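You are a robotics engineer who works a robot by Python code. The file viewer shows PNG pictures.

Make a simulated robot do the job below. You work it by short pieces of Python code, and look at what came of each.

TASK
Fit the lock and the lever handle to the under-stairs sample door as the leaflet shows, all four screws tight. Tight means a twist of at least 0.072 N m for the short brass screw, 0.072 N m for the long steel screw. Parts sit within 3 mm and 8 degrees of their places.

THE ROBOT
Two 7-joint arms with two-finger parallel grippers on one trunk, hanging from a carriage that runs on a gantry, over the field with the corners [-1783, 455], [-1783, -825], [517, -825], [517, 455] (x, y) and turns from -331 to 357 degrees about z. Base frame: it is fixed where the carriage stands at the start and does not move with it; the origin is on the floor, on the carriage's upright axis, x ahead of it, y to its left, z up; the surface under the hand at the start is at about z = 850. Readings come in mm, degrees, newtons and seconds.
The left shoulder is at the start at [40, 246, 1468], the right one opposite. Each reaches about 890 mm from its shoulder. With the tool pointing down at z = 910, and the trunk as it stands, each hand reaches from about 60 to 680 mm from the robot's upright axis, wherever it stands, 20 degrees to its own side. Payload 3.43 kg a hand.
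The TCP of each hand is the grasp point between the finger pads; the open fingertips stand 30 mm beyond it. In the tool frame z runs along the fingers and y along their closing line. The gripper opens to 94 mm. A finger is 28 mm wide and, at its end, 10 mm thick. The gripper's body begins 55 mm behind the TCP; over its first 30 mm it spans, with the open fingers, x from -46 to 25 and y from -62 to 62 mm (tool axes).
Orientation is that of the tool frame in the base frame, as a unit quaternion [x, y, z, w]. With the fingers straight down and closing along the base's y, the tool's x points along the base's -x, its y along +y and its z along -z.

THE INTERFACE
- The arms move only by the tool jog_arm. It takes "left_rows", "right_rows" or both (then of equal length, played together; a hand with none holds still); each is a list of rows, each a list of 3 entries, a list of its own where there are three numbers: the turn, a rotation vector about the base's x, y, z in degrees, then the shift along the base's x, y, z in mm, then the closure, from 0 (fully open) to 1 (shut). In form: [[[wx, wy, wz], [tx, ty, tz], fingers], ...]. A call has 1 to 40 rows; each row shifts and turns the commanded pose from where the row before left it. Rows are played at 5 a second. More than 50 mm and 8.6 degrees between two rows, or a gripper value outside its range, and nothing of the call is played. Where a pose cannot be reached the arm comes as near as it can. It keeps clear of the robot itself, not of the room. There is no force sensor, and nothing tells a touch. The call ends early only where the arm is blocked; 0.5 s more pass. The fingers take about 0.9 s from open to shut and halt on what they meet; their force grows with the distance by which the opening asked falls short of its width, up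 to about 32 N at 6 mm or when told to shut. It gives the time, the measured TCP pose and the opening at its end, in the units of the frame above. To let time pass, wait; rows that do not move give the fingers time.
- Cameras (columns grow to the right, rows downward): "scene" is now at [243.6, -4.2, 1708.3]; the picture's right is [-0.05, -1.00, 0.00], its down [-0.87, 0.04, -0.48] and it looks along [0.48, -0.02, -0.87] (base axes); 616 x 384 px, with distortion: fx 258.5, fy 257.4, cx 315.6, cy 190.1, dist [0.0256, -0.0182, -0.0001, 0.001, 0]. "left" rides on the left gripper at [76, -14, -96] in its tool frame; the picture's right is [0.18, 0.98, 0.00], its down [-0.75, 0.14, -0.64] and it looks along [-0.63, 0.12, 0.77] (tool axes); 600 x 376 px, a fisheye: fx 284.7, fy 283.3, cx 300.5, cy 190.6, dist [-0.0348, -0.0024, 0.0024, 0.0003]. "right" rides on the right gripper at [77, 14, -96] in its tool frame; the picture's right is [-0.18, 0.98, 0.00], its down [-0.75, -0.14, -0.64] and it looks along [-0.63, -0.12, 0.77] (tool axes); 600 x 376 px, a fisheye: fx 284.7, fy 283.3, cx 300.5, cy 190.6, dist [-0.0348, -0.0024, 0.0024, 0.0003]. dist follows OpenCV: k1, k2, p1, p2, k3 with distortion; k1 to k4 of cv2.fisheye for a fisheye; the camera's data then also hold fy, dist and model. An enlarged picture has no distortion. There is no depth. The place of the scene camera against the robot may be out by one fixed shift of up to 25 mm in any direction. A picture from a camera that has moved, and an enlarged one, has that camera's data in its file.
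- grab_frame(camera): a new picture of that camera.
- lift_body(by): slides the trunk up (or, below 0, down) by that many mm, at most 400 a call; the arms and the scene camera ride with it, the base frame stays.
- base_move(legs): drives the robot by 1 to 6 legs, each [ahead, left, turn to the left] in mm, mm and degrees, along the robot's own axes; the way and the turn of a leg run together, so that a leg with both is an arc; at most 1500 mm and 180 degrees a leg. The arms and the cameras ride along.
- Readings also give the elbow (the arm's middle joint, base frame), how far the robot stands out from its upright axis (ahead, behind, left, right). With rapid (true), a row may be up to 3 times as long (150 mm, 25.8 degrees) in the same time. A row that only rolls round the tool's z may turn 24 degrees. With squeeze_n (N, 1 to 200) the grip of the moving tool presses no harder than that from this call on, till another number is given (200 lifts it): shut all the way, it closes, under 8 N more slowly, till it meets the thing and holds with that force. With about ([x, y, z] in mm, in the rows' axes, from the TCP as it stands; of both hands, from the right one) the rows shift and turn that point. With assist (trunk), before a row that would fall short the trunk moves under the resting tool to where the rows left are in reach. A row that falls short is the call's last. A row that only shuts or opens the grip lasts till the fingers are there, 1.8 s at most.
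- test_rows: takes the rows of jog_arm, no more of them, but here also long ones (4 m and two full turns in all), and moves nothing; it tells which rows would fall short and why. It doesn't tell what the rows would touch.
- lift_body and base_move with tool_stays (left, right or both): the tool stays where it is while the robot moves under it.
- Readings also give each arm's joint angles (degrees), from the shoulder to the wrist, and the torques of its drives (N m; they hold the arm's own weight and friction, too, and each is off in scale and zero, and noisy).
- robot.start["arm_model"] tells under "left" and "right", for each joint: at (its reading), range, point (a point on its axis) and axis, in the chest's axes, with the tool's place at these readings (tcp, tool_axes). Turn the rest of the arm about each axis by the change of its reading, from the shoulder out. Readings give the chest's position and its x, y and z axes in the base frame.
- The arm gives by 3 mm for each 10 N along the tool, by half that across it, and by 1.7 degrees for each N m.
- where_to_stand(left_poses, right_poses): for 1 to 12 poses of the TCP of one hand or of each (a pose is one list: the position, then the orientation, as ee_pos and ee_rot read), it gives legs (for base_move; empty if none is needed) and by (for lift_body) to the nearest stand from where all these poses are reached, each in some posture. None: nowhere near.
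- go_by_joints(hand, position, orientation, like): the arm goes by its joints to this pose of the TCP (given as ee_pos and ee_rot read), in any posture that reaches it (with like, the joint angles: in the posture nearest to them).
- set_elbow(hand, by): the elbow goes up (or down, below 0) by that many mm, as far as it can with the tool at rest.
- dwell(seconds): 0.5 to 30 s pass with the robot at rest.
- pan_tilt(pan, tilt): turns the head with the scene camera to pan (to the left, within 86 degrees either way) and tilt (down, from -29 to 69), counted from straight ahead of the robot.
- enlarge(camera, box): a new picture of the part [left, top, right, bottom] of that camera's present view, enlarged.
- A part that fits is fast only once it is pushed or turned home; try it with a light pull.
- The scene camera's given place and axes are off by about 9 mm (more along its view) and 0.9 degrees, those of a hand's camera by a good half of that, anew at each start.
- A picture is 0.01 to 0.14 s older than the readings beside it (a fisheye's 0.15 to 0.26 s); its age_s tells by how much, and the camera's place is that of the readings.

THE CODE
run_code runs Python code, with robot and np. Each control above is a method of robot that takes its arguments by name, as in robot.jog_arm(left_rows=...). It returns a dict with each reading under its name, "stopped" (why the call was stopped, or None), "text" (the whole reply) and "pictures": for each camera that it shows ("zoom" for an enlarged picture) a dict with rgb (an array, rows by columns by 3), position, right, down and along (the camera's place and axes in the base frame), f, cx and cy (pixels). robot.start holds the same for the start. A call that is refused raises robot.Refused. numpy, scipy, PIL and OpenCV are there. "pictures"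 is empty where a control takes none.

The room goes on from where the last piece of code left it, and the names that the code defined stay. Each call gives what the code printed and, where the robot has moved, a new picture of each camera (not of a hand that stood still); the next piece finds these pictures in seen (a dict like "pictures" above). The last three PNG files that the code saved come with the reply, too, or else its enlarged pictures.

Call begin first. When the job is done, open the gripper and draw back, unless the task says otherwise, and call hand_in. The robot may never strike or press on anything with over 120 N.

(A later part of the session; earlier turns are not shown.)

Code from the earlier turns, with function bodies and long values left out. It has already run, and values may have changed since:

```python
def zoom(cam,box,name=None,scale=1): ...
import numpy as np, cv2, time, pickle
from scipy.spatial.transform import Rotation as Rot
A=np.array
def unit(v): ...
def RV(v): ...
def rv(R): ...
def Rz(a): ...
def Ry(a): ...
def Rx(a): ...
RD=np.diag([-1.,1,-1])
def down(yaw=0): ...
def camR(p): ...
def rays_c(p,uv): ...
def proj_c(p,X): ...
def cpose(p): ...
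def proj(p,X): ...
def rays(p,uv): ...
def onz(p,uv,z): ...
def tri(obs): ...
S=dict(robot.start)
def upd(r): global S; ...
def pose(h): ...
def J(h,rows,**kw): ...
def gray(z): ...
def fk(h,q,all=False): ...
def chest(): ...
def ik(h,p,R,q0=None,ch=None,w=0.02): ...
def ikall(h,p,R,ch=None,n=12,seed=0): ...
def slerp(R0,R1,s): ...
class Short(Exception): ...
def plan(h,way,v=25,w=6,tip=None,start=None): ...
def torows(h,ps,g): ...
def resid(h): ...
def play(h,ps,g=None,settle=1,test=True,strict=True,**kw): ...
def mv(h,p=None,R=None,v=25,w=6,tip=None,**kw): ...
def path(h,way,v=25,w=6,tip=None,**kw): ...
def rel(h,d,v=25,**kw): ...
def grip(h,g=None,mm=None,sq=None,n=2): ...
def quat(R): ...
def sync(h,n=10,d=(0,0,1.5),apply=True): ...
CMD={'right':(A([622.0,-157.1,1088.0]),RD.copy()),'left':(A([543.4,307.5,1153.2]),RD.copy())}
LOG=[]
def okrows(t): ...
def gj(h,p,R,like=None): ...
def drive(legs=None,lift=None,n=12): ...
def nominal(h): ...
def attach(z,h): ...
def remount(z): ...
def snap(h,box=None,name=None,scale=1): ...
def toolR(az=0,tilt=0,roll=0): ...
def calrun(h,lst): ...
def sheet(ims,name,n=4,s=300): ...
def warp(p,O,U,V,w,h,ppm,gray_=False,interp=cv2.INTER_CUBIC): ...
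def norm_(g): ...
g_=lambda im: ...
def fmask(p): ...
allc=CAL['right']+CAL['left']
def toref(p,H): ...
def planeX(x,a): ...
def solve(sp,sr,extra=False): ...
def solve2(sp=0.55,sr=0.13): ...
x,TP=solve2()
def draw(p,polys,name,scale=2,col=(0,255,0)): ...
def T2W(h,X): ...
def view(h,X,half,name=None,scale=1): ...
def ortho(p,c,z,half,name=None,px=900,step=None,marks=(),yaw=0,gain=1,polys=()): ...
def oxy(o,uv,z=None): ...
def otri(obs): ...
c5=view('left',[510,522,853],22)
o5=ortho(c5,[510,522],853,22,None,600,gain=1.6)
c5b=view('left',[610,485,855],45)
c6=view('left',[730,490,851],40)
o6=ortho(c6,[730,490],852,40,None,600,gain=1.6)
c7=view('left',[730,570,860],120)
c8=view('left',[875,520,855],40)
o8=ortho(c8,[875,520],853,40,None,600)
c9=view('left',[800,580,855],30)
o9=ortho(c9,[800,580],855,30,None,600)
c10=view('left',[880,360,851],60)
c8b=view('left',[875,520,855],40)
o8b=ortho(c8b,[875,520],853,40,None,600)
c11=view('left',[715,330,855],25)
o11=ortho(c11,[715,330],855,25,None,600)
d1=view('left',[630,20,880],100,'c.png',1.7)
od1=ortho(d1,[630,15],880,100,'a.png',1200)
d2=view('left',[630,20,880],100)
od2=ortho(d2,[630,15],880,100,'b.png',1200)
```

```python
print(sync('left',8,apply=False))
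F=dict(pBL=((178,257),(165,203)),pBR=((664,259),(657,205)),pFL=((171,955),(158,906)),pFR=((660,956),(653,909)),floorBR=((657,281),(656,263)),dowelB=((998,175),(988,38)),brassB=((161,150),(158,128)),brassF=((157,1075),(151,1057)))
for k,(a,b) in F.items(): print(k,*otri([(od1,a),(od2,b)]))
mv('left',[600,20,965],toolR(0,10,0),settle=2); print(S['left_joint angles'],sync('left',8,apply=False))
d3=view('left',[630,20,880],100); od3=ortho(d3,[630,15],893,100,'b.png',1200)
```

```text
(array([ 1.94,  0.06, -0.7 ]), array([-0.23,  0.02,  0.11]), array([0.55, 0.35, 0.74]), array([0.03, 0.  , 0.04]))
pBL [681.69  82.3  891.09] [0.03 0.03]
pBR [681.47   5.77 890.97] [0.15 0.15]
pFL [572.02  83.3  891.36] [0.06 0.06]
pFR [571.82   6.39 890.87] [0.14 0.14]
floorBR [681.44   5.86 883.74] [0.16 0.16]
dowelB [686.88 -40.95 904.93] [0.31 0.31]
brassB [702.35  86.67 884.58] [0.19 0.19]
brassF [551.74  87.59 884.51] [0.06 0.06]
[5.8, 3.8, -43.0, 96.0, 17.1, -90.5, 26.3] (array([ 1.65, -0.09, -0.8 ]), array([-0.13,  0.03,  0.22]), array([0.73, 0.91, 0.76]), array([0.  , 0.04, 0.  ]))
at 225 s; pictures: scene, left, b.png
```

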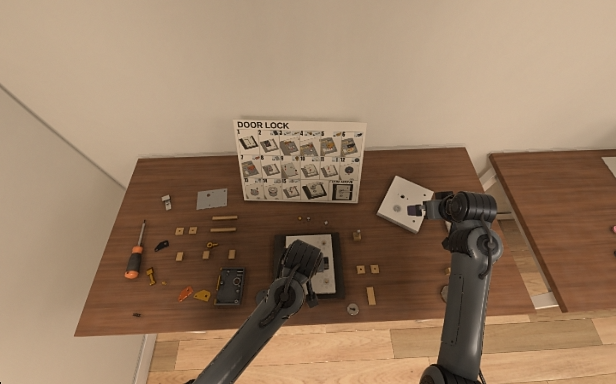

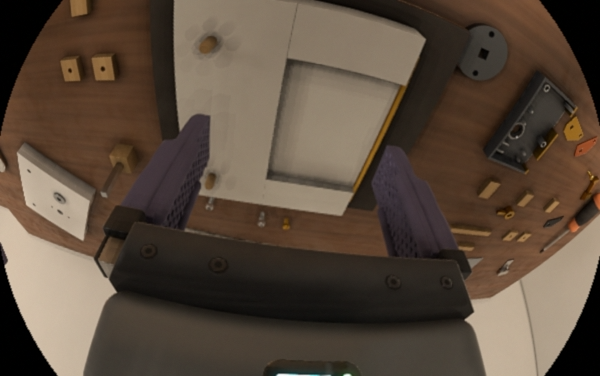

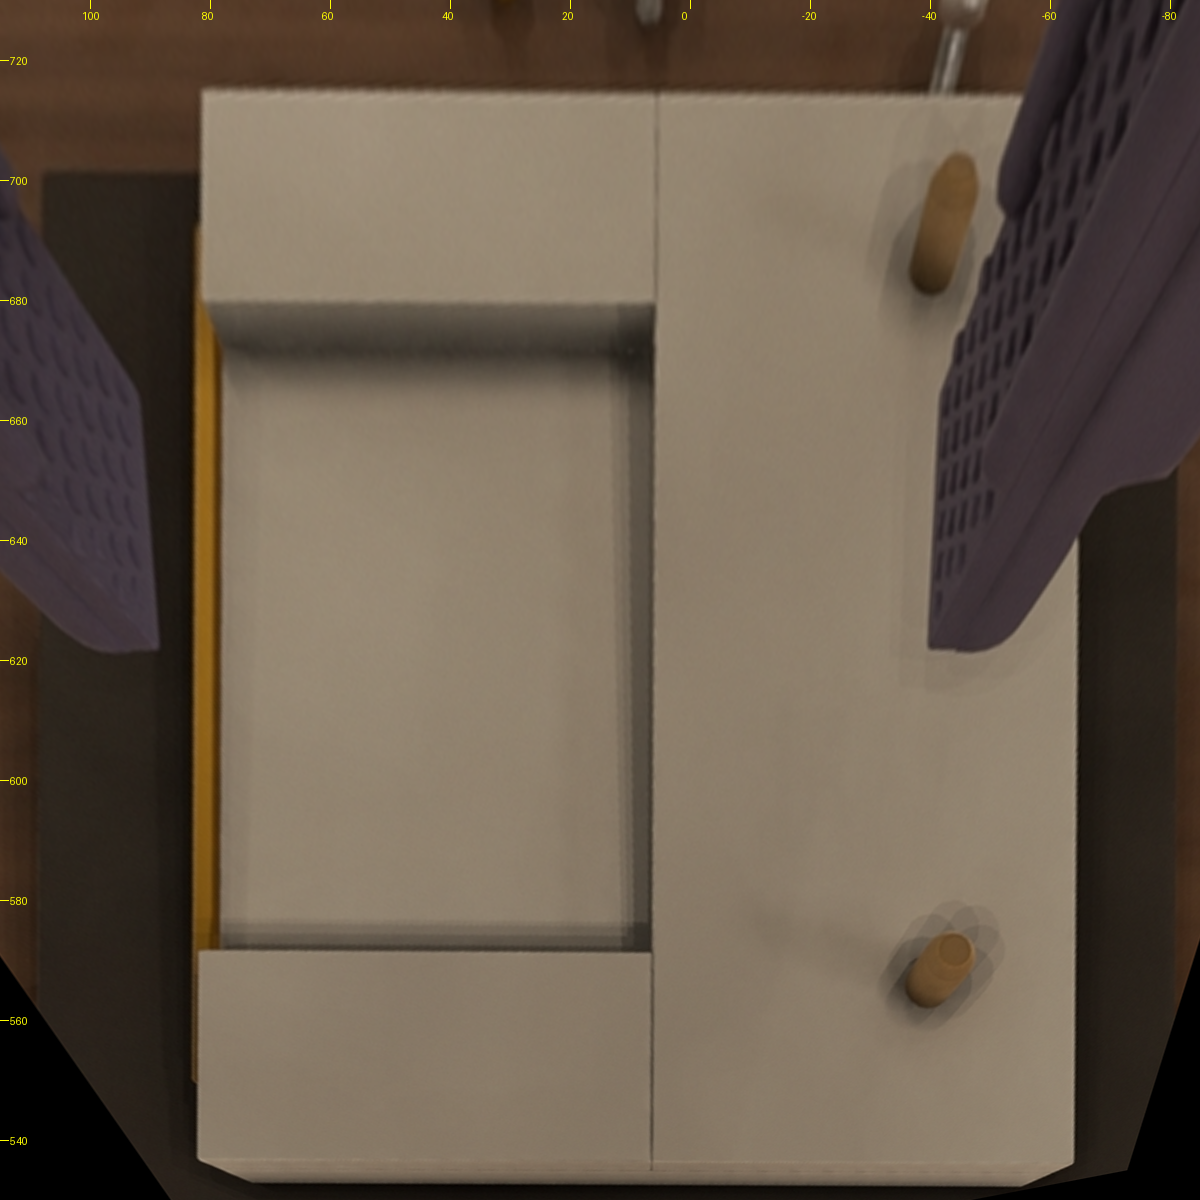

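```python
L=[l for l in LOG if l[0]=='left']
for l in L[-52:]: print(l[1],l[3],l[4],l[5])
print(S['chest position'],S['chest axes'],S['robot x, y, heading'],S['trunk travel left (down, up)'])
```

```text
[ 712.6  281.7 1009.5] [ 0.9 -1.6  0. ] [0. 0. 0.] [17.8, -3.4, 15.5, 85.3, -34.7, -103.9, 20.1]
[ 712.6  281.7 1011. ] [ 0.2 -1.5 -0.3] [0. 0. 0.] [17.8, -3.5, 15.6, 85.6, -34.7, -104.3, 20.0]
[ 712.6  281.7 1009.5] [ 0.4 -1.2 -1.5] [0. 0. 0.] [17.8, -3.4, 15.5, 85.3, -34.7, -103.9, 20.1]
[ 712.6  281.7 1011. ] [ 0.2 -1.5  0.1] [0. 0. 0.] [17.8, -3.5, 15.6, 85.6, -34.7, -104.3, 19.9]
[ 712.6  281.7 1009.5] [ 0.2 -3.2 -0.1] [0.   0.11 0.  ] [17.8, -3.4, 15.4, 85.4, -34.6, -104.0, 20.1]
[ 730.  380. 1020.] [-1.7 -2.2 -1. ] [ 0.02 -0.07 -0.11] [10.2, 0.7, 27.3, 93.9, -39.2, -78.3, 12.2]
[ 720.  200. 1070.] [-0.1  0.4 -1. ] [-0.08  0.12  0.22] [0.9, 16.6, -17.5, 111.7, -3.6, -69.9, 27.5]
[ 779.79  100.   1078.56] [ 0.91  2.   -1.56] [0.06 0.1  0.15] [20.4, 19.7, -47.9, 98.3, 22.0, -63.0, 30.5]
[ 809.57   80.   1069.27] [-0.77 -1.3  -0.47] [-0.   -0.13  0.02] [15.3, 1.1, -33.0, 89.0, 30.9, -54.3, 52.7]
[ 786.59   80.   1088.56] [0.11 0.7  1.74] [-0.22 -0.08  0.11] [8.6, -9.5, -24.5, 95.5, 38.8, -52.1, 81.0]
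[ 809.57   80.   1069.27] [-1.77 -0.2   1.03] [ 0.07  0.13 -0.16] [11.2, -9.6, -22.4, 89.0, 33.4, -49.5, 135.8]
[ 820.39   78.85 1067.51] [-0.39  1.25 -0.61] [ 0.09 -0.07 -0.22] [19.8, 17.4, -31.7, 89.2, -16.5, -39.7, 107.0]
[ 828.74   93.   1077.28] [0.26 1.1  0.42] [-0.03 -0.22  0.25] [41.9, 29.9, -52.3, 83.7, -37.8, -31.2, 61.5]
[ 805.58  119.27 1054.98] [-0.88  1.53 -0.08] [-0.25 -0.28  0.07] [34.1, 39.8, -69.4, 88.9, 9.6, -14.3, 13.2]
[ 785.26   78.45 1084.72] [0.74 2.05 1.28] [-0.01 -0.31  0.13] [47.3, 34.8, -80.4, 99.1, 1.7, -55.6, -15.3]
[ 814.45   82.1  1087.28] [0.95 0.1  0.52] [-0.02  0.03 -0.16] [57.8, 30.8, -79.1, 90.5, -31.9, -50.4, -28.9]
[ 814.01   86.29 1069.27] [-0.11 -0.29  0.83] [0.11 0.13 0.08] [42.3, 20.7, -71.4, 85.5, 12.4, -74.5, 10.5]
[ 800.1    74.2  1056.07] [ 0.1  -0.4  -0.17] [-0.07 -0.29  0.14] [44.8, 11.3, -92.9, 72.3, 63.8, -70.3, 45.6]
[ 835.69   85.24 1077.22] [ 1.51 -1.44 -0.42] [ 0.23 -0.08 -0.06] [30.2, 0.0, -33.1, 76.7, 21.2, -79.2, 40.8]
[ 839.21   71.74 1055.01] [1.39 0.16 0.59] [ 0.2  -0.36  0.36] [30.2, -2.1, -20.1, 72.1, -15.1, -76.0, 6.1]
[ 747.35   97.53 1068.66] [ 0.85 -0.23  0.94] [-0.03 -0.12  0.11] [-6.6, -1.0, -18.9, 102.0, 10.4, -25.4, 25.6]
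[ 720.  200. 1070.] [1.2 0.6 0.6] [0.03 0.12 0.25] [-0.5, 10.9, -15.2, 111.5, 5.6, -69.9, 13.5]
[640. 265. 950.] [ 0.7 -0.7  0. ] [-0.11  0.13 -0.01] [-3.3, -0.8, 5.1, 99.9, -8.4, -86.6, 3.3]
[610. 265. 930.] [ 0.4 -0.2  1.3] [ 0.23  0.11 -0.  ] [-2.7, -0.7, 4.8, 96.7, -8.2, -94.1, 3.3]
[535. 285. 920.] [ 0.4 -0.8 -0.6] [ 0.11 -0.1   0.01] [-20.3, -3.8, 10.3, 110.4, -10.6, -79.7, -0.3]
[600. 370. 930.] [ 0.4 -1.4 -0.7] [-0.23 -0.11  0.11] [-0.7, -1.5, 22.4, 94.6, -14.0, -93.5, -8.5]
[630. 480. 930.] [ 1.4 -1.  -2.2] [-0.23 -0.23  0.11] [10.3, 6.1, 33.2, 79.1, -16.5, -91.1, -17.2]
[545. 500. 930.] [ 1.1 -0.1 -1.4] [-0.23  0.23 -0.  ] [2.4, 0.5, 44.2, 91.0, -20.7, -93.4, -23.6]
[760. 500. 930.] [ 1.9  0.7 -0.8] [-0.11  0.36 -0.01] [28.7, 13.9, 26.7, 50.8, -11.9, -73.6, -18.3]
[850. 500. 945.] [ 1.2 -1.  -0.8] [-0.16  0.37  0.25] [39.5, 11.5, 26.9, 36.5, 4.4, -52.4, -3.5]
[860. 360. 935.] [ 1.2 -0.5  0.1] [-0.15  0.19  0.21] [35.9, 5.1, 13.7, 43.0, -2.0, -59.8, -12.6]
[750. 340. 925.] [ 0.4 -0.9 -1.3] [-0.23  0.    0.23] [23.6, 4.0, 9.6, 62.1, 0.4, -86.1, -10.6]
[720. 200. 975.] [ 2.6 -0.4 -1. ] [-0.11  0.    0.34] [16.6, -1.3, -6.8, 80.2, 6.6, -96.9, 0.6]
[670.  45. 975.] [ 0.4  1.  -0.8] [-0.23  0.    0.23] [14.2, -5.8, -27.1, 82.0, 12.4, -97.4, 15.5]
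[570.  20. 965.] [ 3.7 -0.5 -1.6] [-0.13  0.02  0.22] [3.6, 7.1, -46.7, 100.4, 18.6, -90.9, 28.8]
[570.   20.  966.5] [ 2.6 -0.2 -0.1] [-0.24  0.02  0.09] [3.7, 7.1, -46.7, 100.7, 18.6, -91.3, 28.8]
[570.  20. 965.] [ 2.2 -0.1 -1.7] [-0.24  0.02  0.09] [3.7, 7.1, -46.7, 100.5, 18.6, -91.1, 28.8]
[570.   20.  966.5] [ 1.6  0.4 -1.4] [-0.13  0.02  0.22] [3.7, 7.2, -46.9, 100.8, 18.6, -91.3, 28.9]
[570.  20. 965.] [1.3 0.5 0.7] [-0.24  0.02  0.09] [3.6, 7.2, -46.8, 100.6, 18.6, -91.1, 28.9]
[570.   20.  966.5] [ 2.9 -0.5 -0.3] [-0.24  0.02  0.09] [3.7, 7.1, -46.7, 100.6, 18.6, -91.2, 28.8]
[570.  20. 965.] [ 1.3 -0.2 -1.3] [-0.24  0.02  0.09] [3.6, 7.1, -46.8, 100.5, 18.6, -91.0, 28.8]
[570.   20.  966.5] [ 1.7  0.1 -0.9] [-0.24  0.02  0.09] [3.7, 7.2, -46.8, 100.7, 18.6, -91.3, 28.9]
[570.  20. 965.] [ 1.9  0.5 -0.6] [-0.24  0.02  0.09] [3.6, 7.2, -46.8, 100.6, 18.6, -91.1, 28.9]
[600.  20. 965.] [ 1.9 -0.4 -1.4] [-0.13  0.13  0.22] [5.8, 3.8, -43.0, 96.0, 17.1, -90.5, 26.3]
[600.   20.  966.5] [ 2.7 -0.2 -1.1] [-0.13  0.02  0.22] [5.9, 3.9, -43.1, 96.2, 17.1, -90.6, 26.3]
[600.  20. 965.] [ 2.3  0.1 -0.2] [-0.13  0.02  0.22] [5.9, 3.9, -43.0, 96.0, 17.1, -90.4, 26.3]
[600.   20.  966.5] [ 2.1 -1.3 -1. ] [-0.13  0.02  0.22] [5.9, 3.9, -43.0, 96.2, 17.1, -90.6, 26.3]
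[600.  20. 965.] [ 1.5  0.  -0.5] [-0.13  0.02  0.22] [5.9, 3.9, -43.0, 96.0, 17.1, -90.4, 26.3]
[600.   20.  966.5] [1.6 1.3 0. ] [-0.13  0.02  0.22] [5.8, 4.0, -43.0, 96.4, 17.1, -90.7, 26.3]
[600.  20. 965.] [ 0.1  0.2 -1.8] [-0.13  0.13  0.22] [5.7, 4.0, -43.0, 96.2, 17.1, -90.4, 26.3]
[600.   20.  966.5] [ 1.4 -1.6 -2. ] [-0.13  0.02  0.22] [5.8, 4.0, -43.0, 96.4, 17.1, -90.6, 26.3]
[600.  20. 965.] [1.5 0.8 0.2] [-0.13  0.02  0.22] [5.7, 4.1, -43.0, 96.4, 17.1, -90.5, 26.3]
[194.9, -0.0, 1466.9] [[1.0, 0.0, 0.0], [0.0, 1.0, 0.0], [0.0, 0.0, 1.0]] [191.3, 0.8, 0.0] [-781.0, 0.0]
at 225 s; pictures: none, as the robot has not moved
```

```python
def meanR(Rs): return Rot.from_matrix(A(Rs)).mean().as_matrix()
NOMX={}
for h in CMD:
    idx=[i for i,p in enumerate(allc) if p['h']==h]
    Rs=[TP[i][1].T@camR(allc[i]) for i in idx]; Rm=meanR(Rs); cs=A([TP[i][1].T@(allc[i]['position']-TP[i][0]) for i in idx])
    NOMX[h]=(cs.mean(0),Rm); print(h,cs.mean(0),cs.std(0),A([rv(R@Rm.T) for R in Rs]).std(0))
def sync(h,n=12,d=(0,0,1.6),apply=True,cams=3):
    p0,R0=CMD[h]; E=[];F=[]
    for i in range(n):
        play(h,[(p0+A(d)*((i+1)%2),R0)],settle=1,test=False,strict=False); e=resid(h); E.append(e[0]);F.append(e[1])
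        if i>=n-cams:
            z=robot.grab_frame(camera=h)['pictures'][h]; f=rv(camR(z)@NOMX[h][1].T@R0.T); F+=[f,f,f]
    if n%2: play(h,[(p0,R0)],test=False)
    e=np.mean(E,0); f=np.mean(F,0)
    if apply: CMD[h]=(p0+e,RV(f)@R0)
    return e,f
def go(h,p,R=None,n=12,tip=None,**kw):
    """move, find the true pose by averaging, and correct"""
    R=CMD[h][1] if R is None else R
    mv(h,p,R,tip=tip,**kw); s=sync(h,n)
    if np.linalg.norm(s[0])>0.3 or np.linalg.norm(s[1])>0.1:
        mv(h,A(p,float)+[0,0,2],R,tip=tip,test=False); mv(h,p,R,tip=tip,test=False)
    return s
t=time.time()
mv('left',[660,45,950],RD); print(sync('left',16))
d1=view('left',[630,44,890],75); od1=ortho(d1,[627,44],891,70,'a.png',1120)
mv('left',[585,50,945],toolR(0,10,0)); print(sync('left',16))
d2=view('left',[630,44,890],75); od2=ortho(d2,[627,44],891,70,'b.png',1120)
print(time.time()-t)
```

```text
right [ 76.6   14.25 -97.31] [0.81 0.8  0.65] [0.05 0.04 0.08]
left [ 76.41 -14.73 -95.97] [1.02 0.78 0.69] [0.06 0.05 0.06]
(array([ 1.43,  0.01, -1.03]), array([-0.1 ,  0.01,  0.32]))
(array([ 0.49,  0.19, -0.29]), array([ 0.05,  0.07, -0.26]))
24.469608068466187
at 245 s; pictures: scene, left, a.png, b.png
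```

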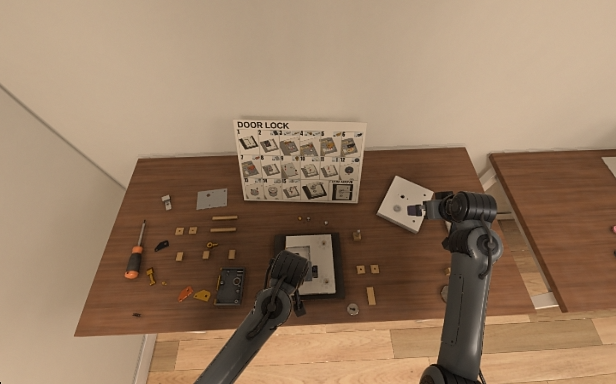

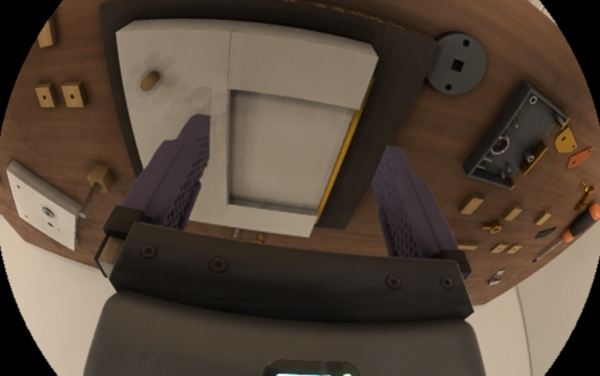

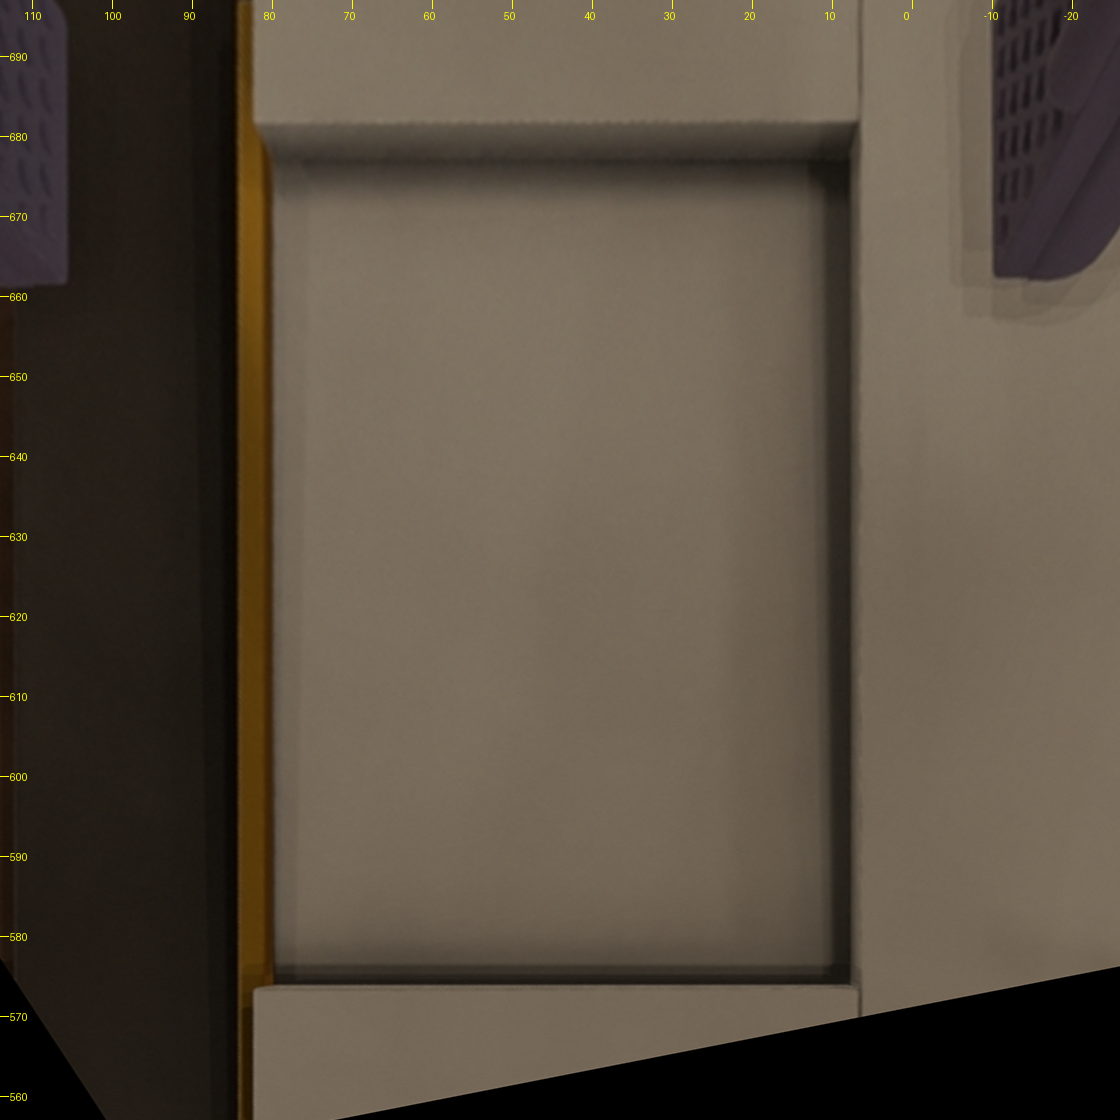

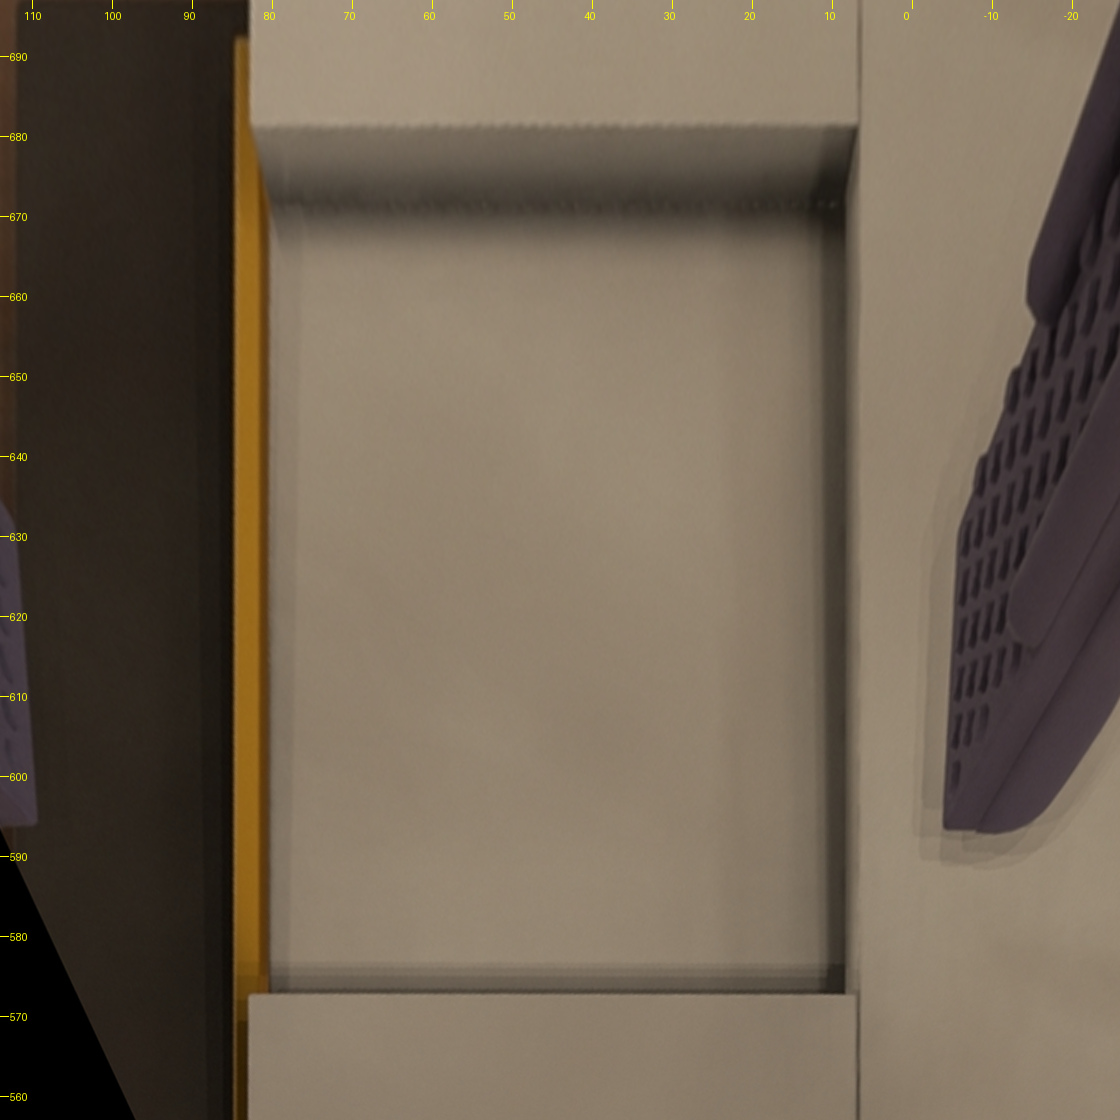

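```python
for k,(a,b) in dict(BL=((255,121),(250,125)),BR=((858,121),(858,125)),FL=((254,988),(249,995)),FR=((858,988),(857,995)),floor=((851,160),(847,203))).items(): print(k,*otri([(od1,a),(od2,b)]))
mv('left',[600,150,960],RD)
go('left',[581.5,258,912],down(-2.8))
print(S['left_joint angles'])
c=view('left',[578,258,860],75); o=ortho(c,[578,258],865.3,65,'a.png',1040,gain=1.4)
```

```text
BL [682.49  82.72 890.1 ] [0.3 0.3]
BR [682.3    6.62 890.33] [0.02 0.02]
FL [573.41  83.01 889.59] [0.3 0.3]
FR [573.43   6.55 889.65] [0.02 0.02]
floor [681.53   6.47 883.43] [0.02 0.02]
[-7.7, 0.0, 0.8, 98.6, 4.7, -90.9, -8.4]
at 255 s; pictures: scene, left, a.png
```

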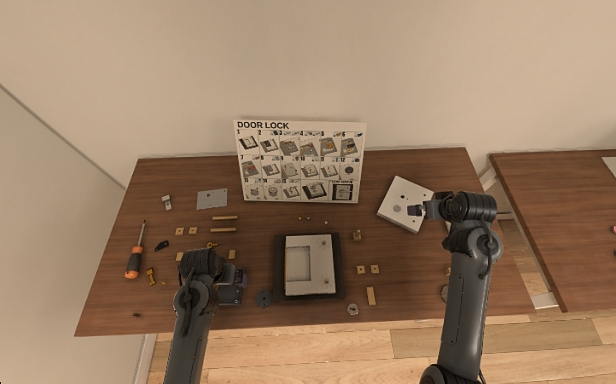

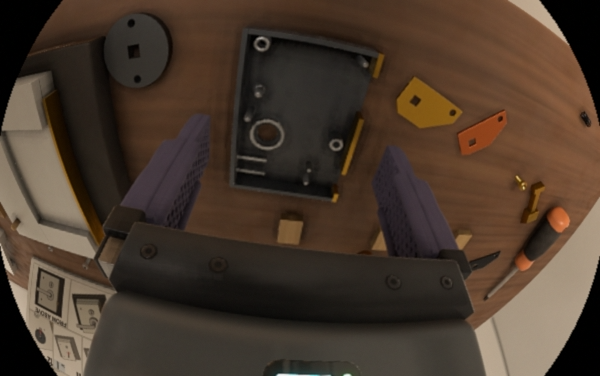

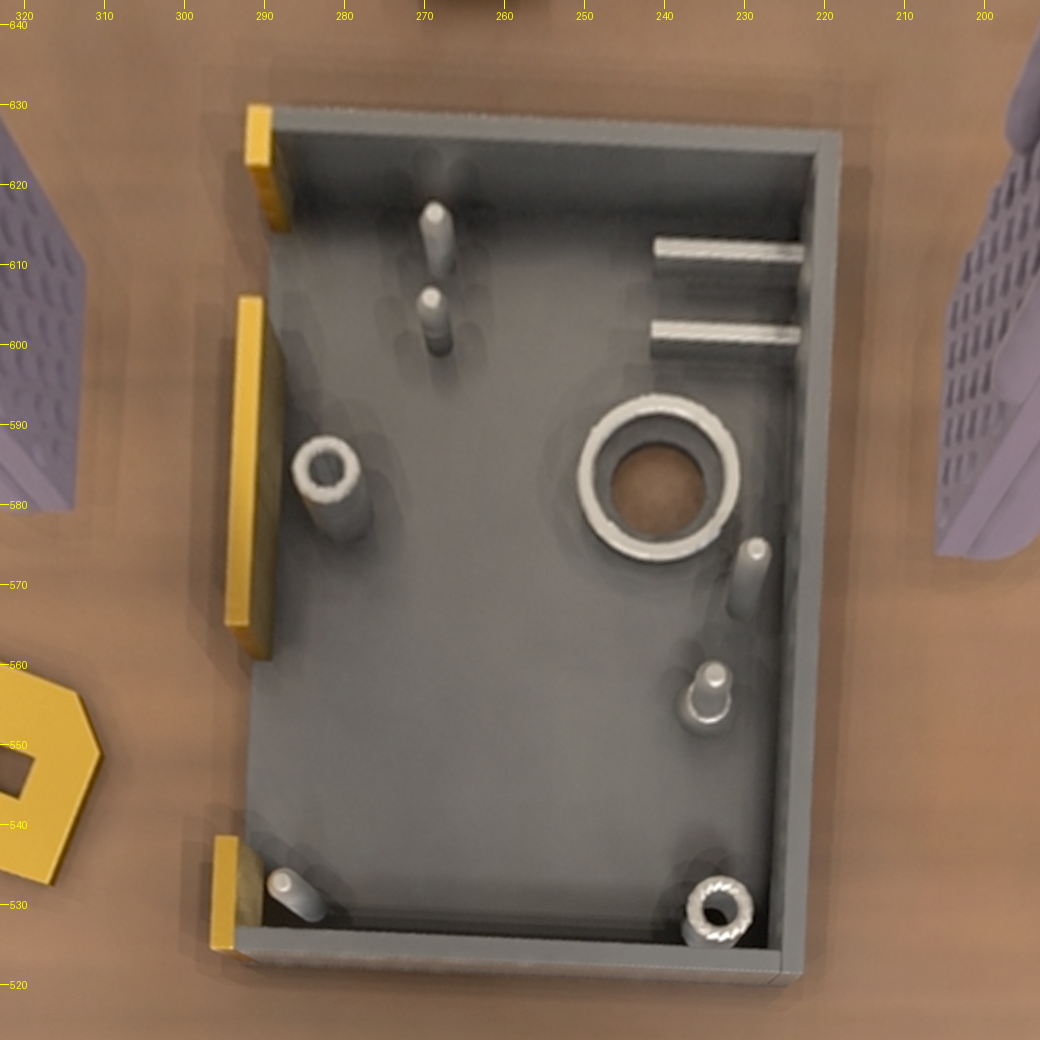

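```python
grip('left',mm=86)
mv('left',[581.6,257.0,889],down(-2.6),v=8)
print(grip('left',1,sq=200,n=3), resid('left'))
c=view('left',[578,258,860],75); oa=ortho(c,[578,258],865.3,65,'a.png',1040,gain=1.4)
rel('left',[0,0,20],v=5); rel('left',[0,0,50],v=15,settle=2)
print(S['left_opening'],resid('left'))
c=view('left',[578,258,930],75); ob=ortho(c,[578,258],935.3,65,'b.png',1040,gain=1.4)
```

```text
75.3 (array([ 1.4, -0.8, -0.4]), array([-0.  , -0.  ,  0.19]))
75.3 (array([-0.1, -1.1, -1. ]), array([-0.  , -0.  ,  0.19]))
at 261 s; pictures: scene, left, a.png, b.png
```

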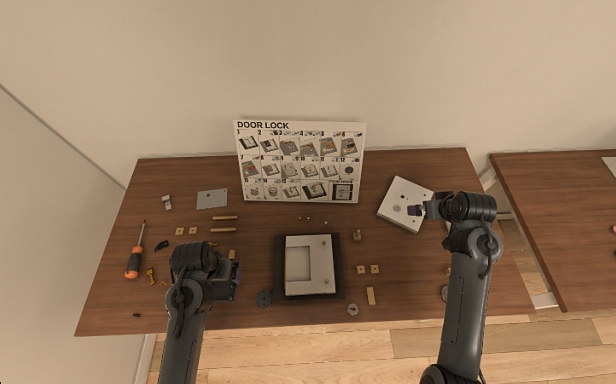

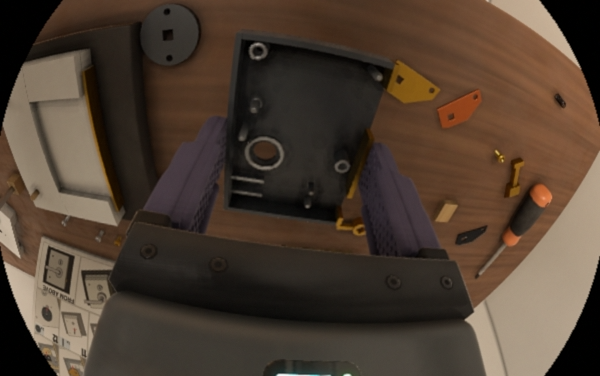

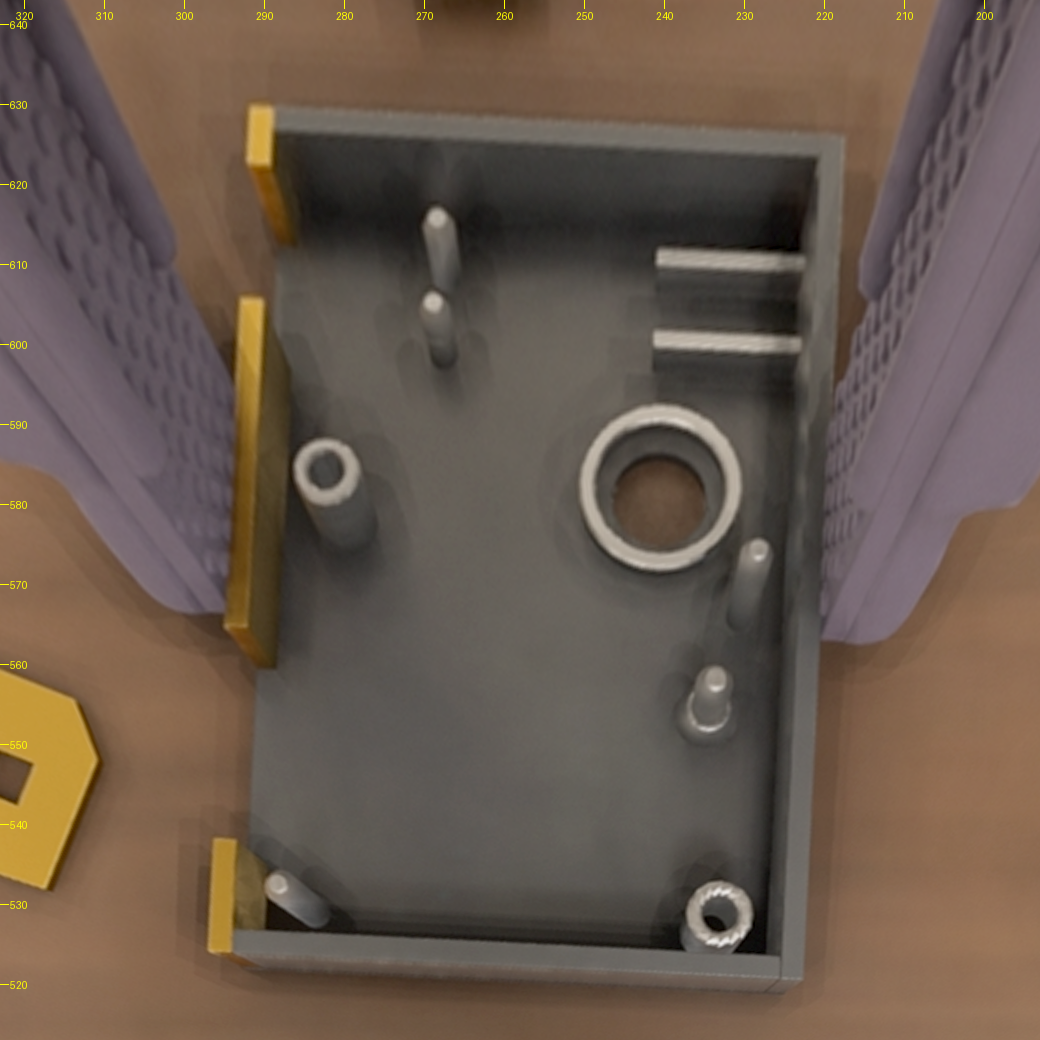

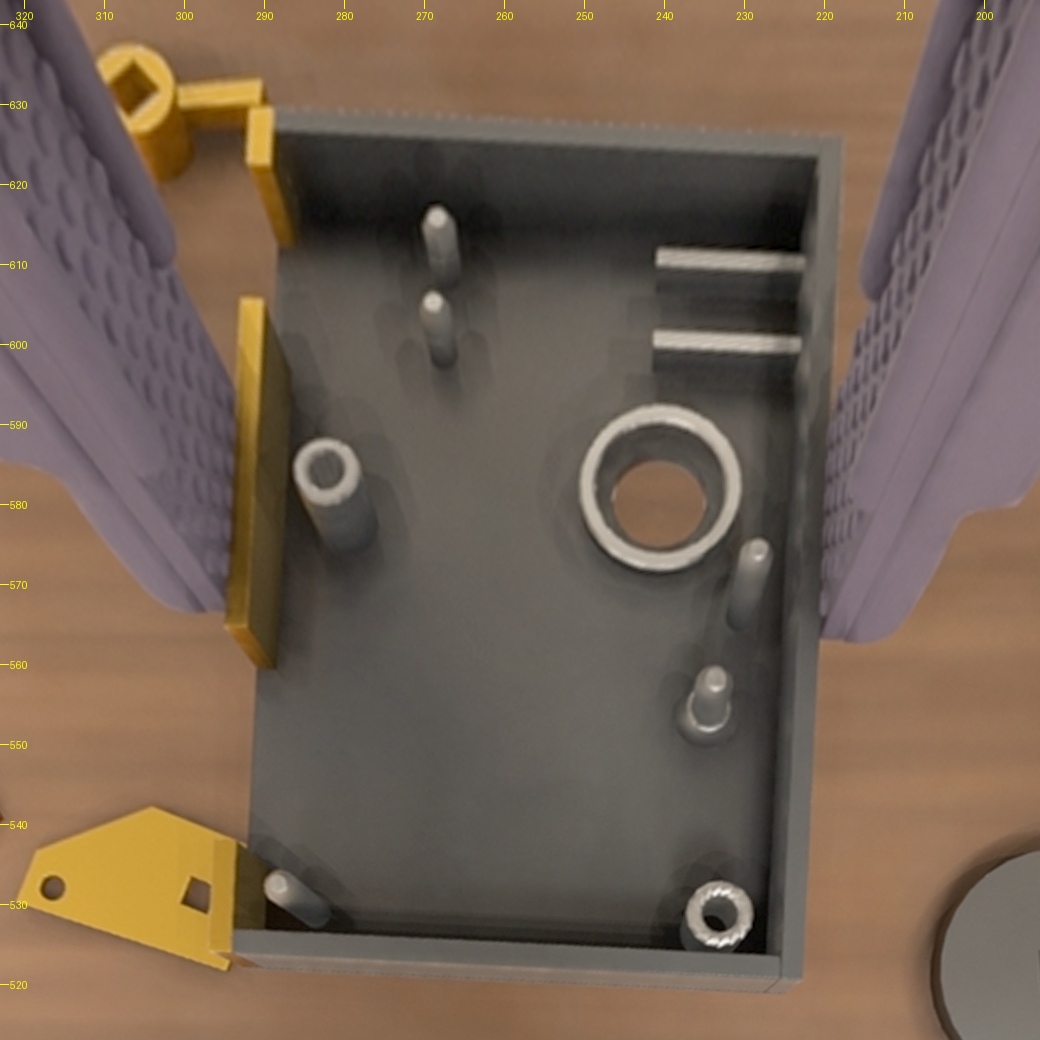

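```python
mv('left',[633.5,44.7,960],down(0.17),v=20)
print(go('left',[633.5,44.7,936],down(0.17),v=8)); 
mv('left',[633.5,44.7,932],v=4,settle=2)
c=view('left',[628,45,890],75); o=ortho(c,[628,45],890,70,'a.png',1120,gain=1.3,polys=[[(682.3,82.8),(682.3,6.6),(573.4,6.6),(573.4,82.9),(682.3,82.8)]])
z=zoom('scene',[270,228,345,300],'b.png',2)
```

```text
(array([-0.49, -0.41,  0.22]), array([0.13, 0.12, 0.11]))
at 273 s; pictures: scene, left, a.png, b.png
```

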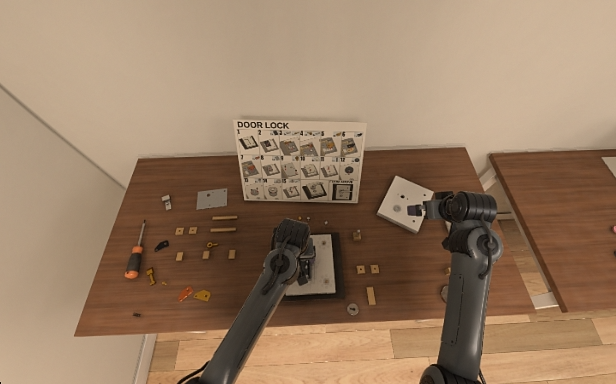

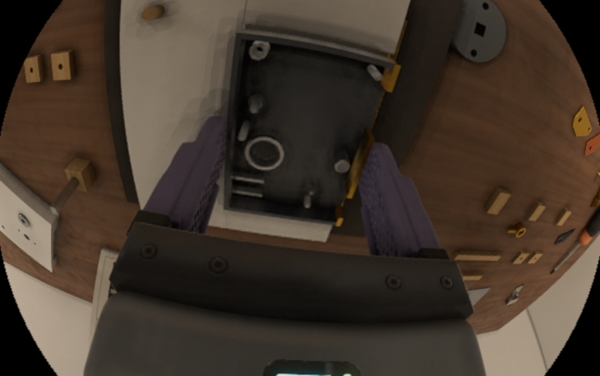

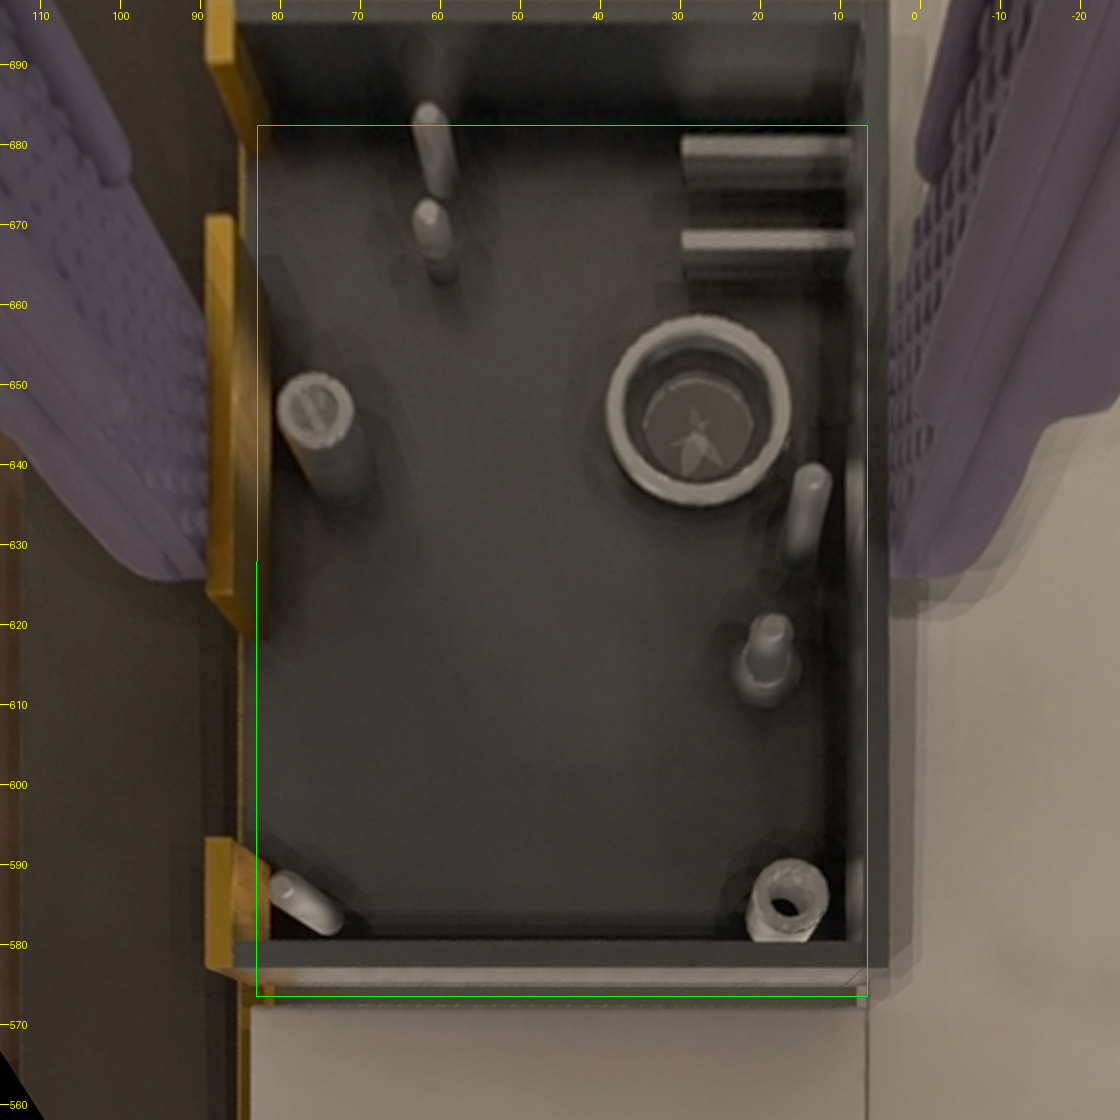

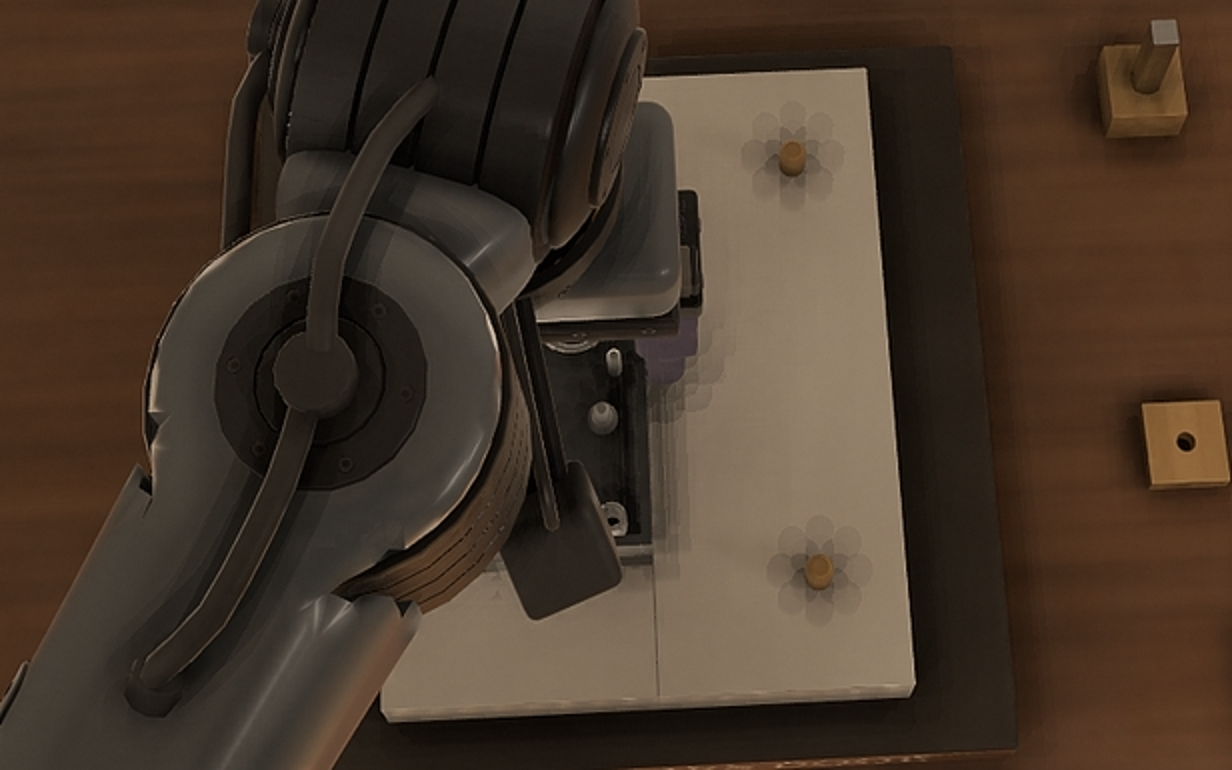

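```python
rel('left',[-1.4,0.2,2],v=4); rel('left',[0,0,-2],v=4)
for i in range(4):
    rel('left',[0,0,-2.4],v=1.2); print(CMD['left'][0],resid('left'))
c=view('left',[628,45,890],75); o=ortho(c,[628,45],891,70,'a.png',1120,gain=1.3)
```

```text
[632.1  44.9 929.6] (array([ 0.6, -0.7,  0.4]), array([ 0.  , -0.46, -0.06]))
[632.1  44.9 927.2] (array([ 0.4, -0.5,  2.3]), array([-0.23, -0.8 , -0.06]))
OFF left (array([ 1.4, -0.1,  4.4]), array([-0.23, -0.92, -0.06]))
[632.1  44.9 924.8] (array([ 1.4, -0.1,  4.4]), array([-0.23, -0.92, -0.06]))
OFF left (array([1.2, 0.5, 4.4]), array([-0.23, -0.57, -0.06]))
[632.1  44.9 922.4] (array([1.2, 0.5, 4.4]), array([-0.23, -0.57, -0.06]))
at 277 s; pictures: scene, left, a.png
```

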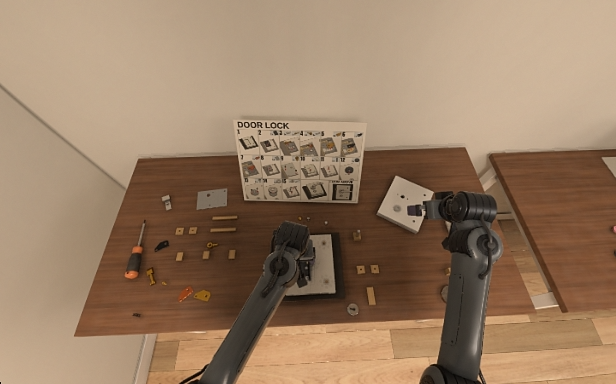

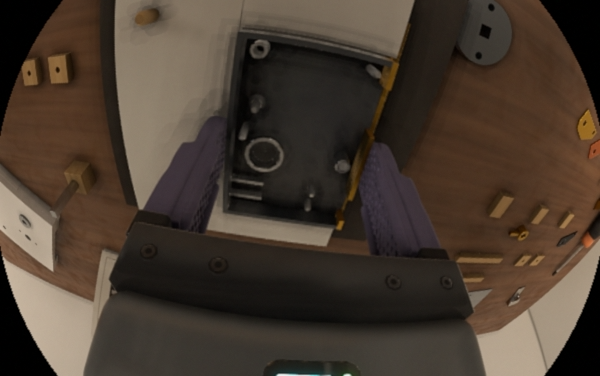

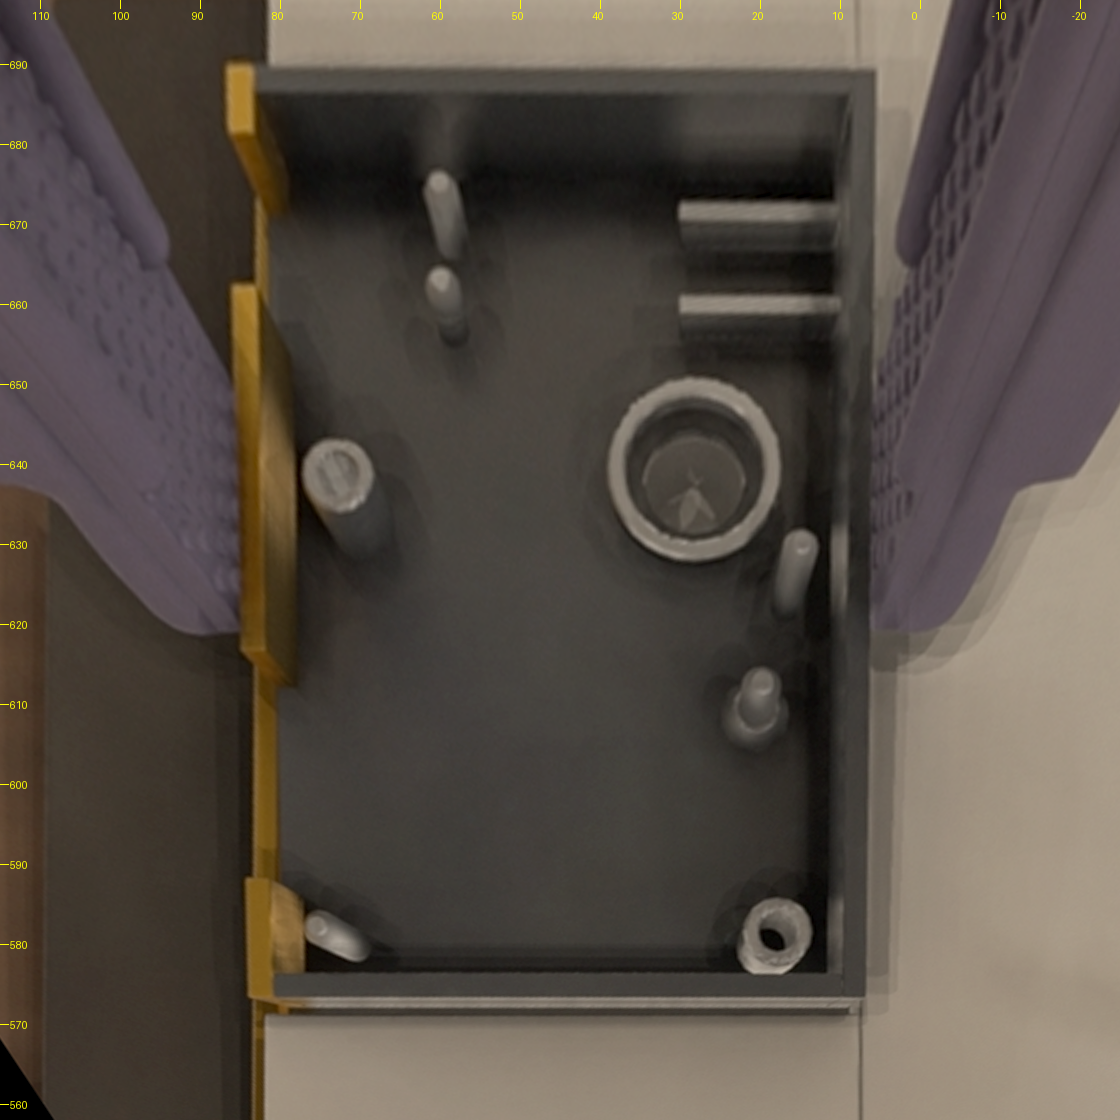

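```python
rel('left',[0,0,2.5],v=1.2,strict=False); print(CMD['left'][0],resid('left'))
rel('left',[-1.2,0,0],v=1.2,strict=False); print(CMD['left'][0],resid('left'))
rel('left',[-1.2,0,0],v=1.2,strict=False); print(CMD['left'][0],resid('left'))
c=view('left',[628,45,890],75); o=ortho(c,[628,45],891,70,'a.png',1120,gain=1.3)
```

```text
[632.1  44.9 924.9] (array([ 1.2, -0.8,  1.7]), array([-0.34, -0.57, -0.06]))
[630.9  44.9 924.9] (array([ 2.2, -1. ,  1.7]), array([-0.23, -0.57,  0.06]))
[629.7  44.9 924.9] (array([ 2.9, -0.8,  0.4]), array([-0.11, -0.11,  0.06]))
at 279 s; pictures: scene, a.png
```

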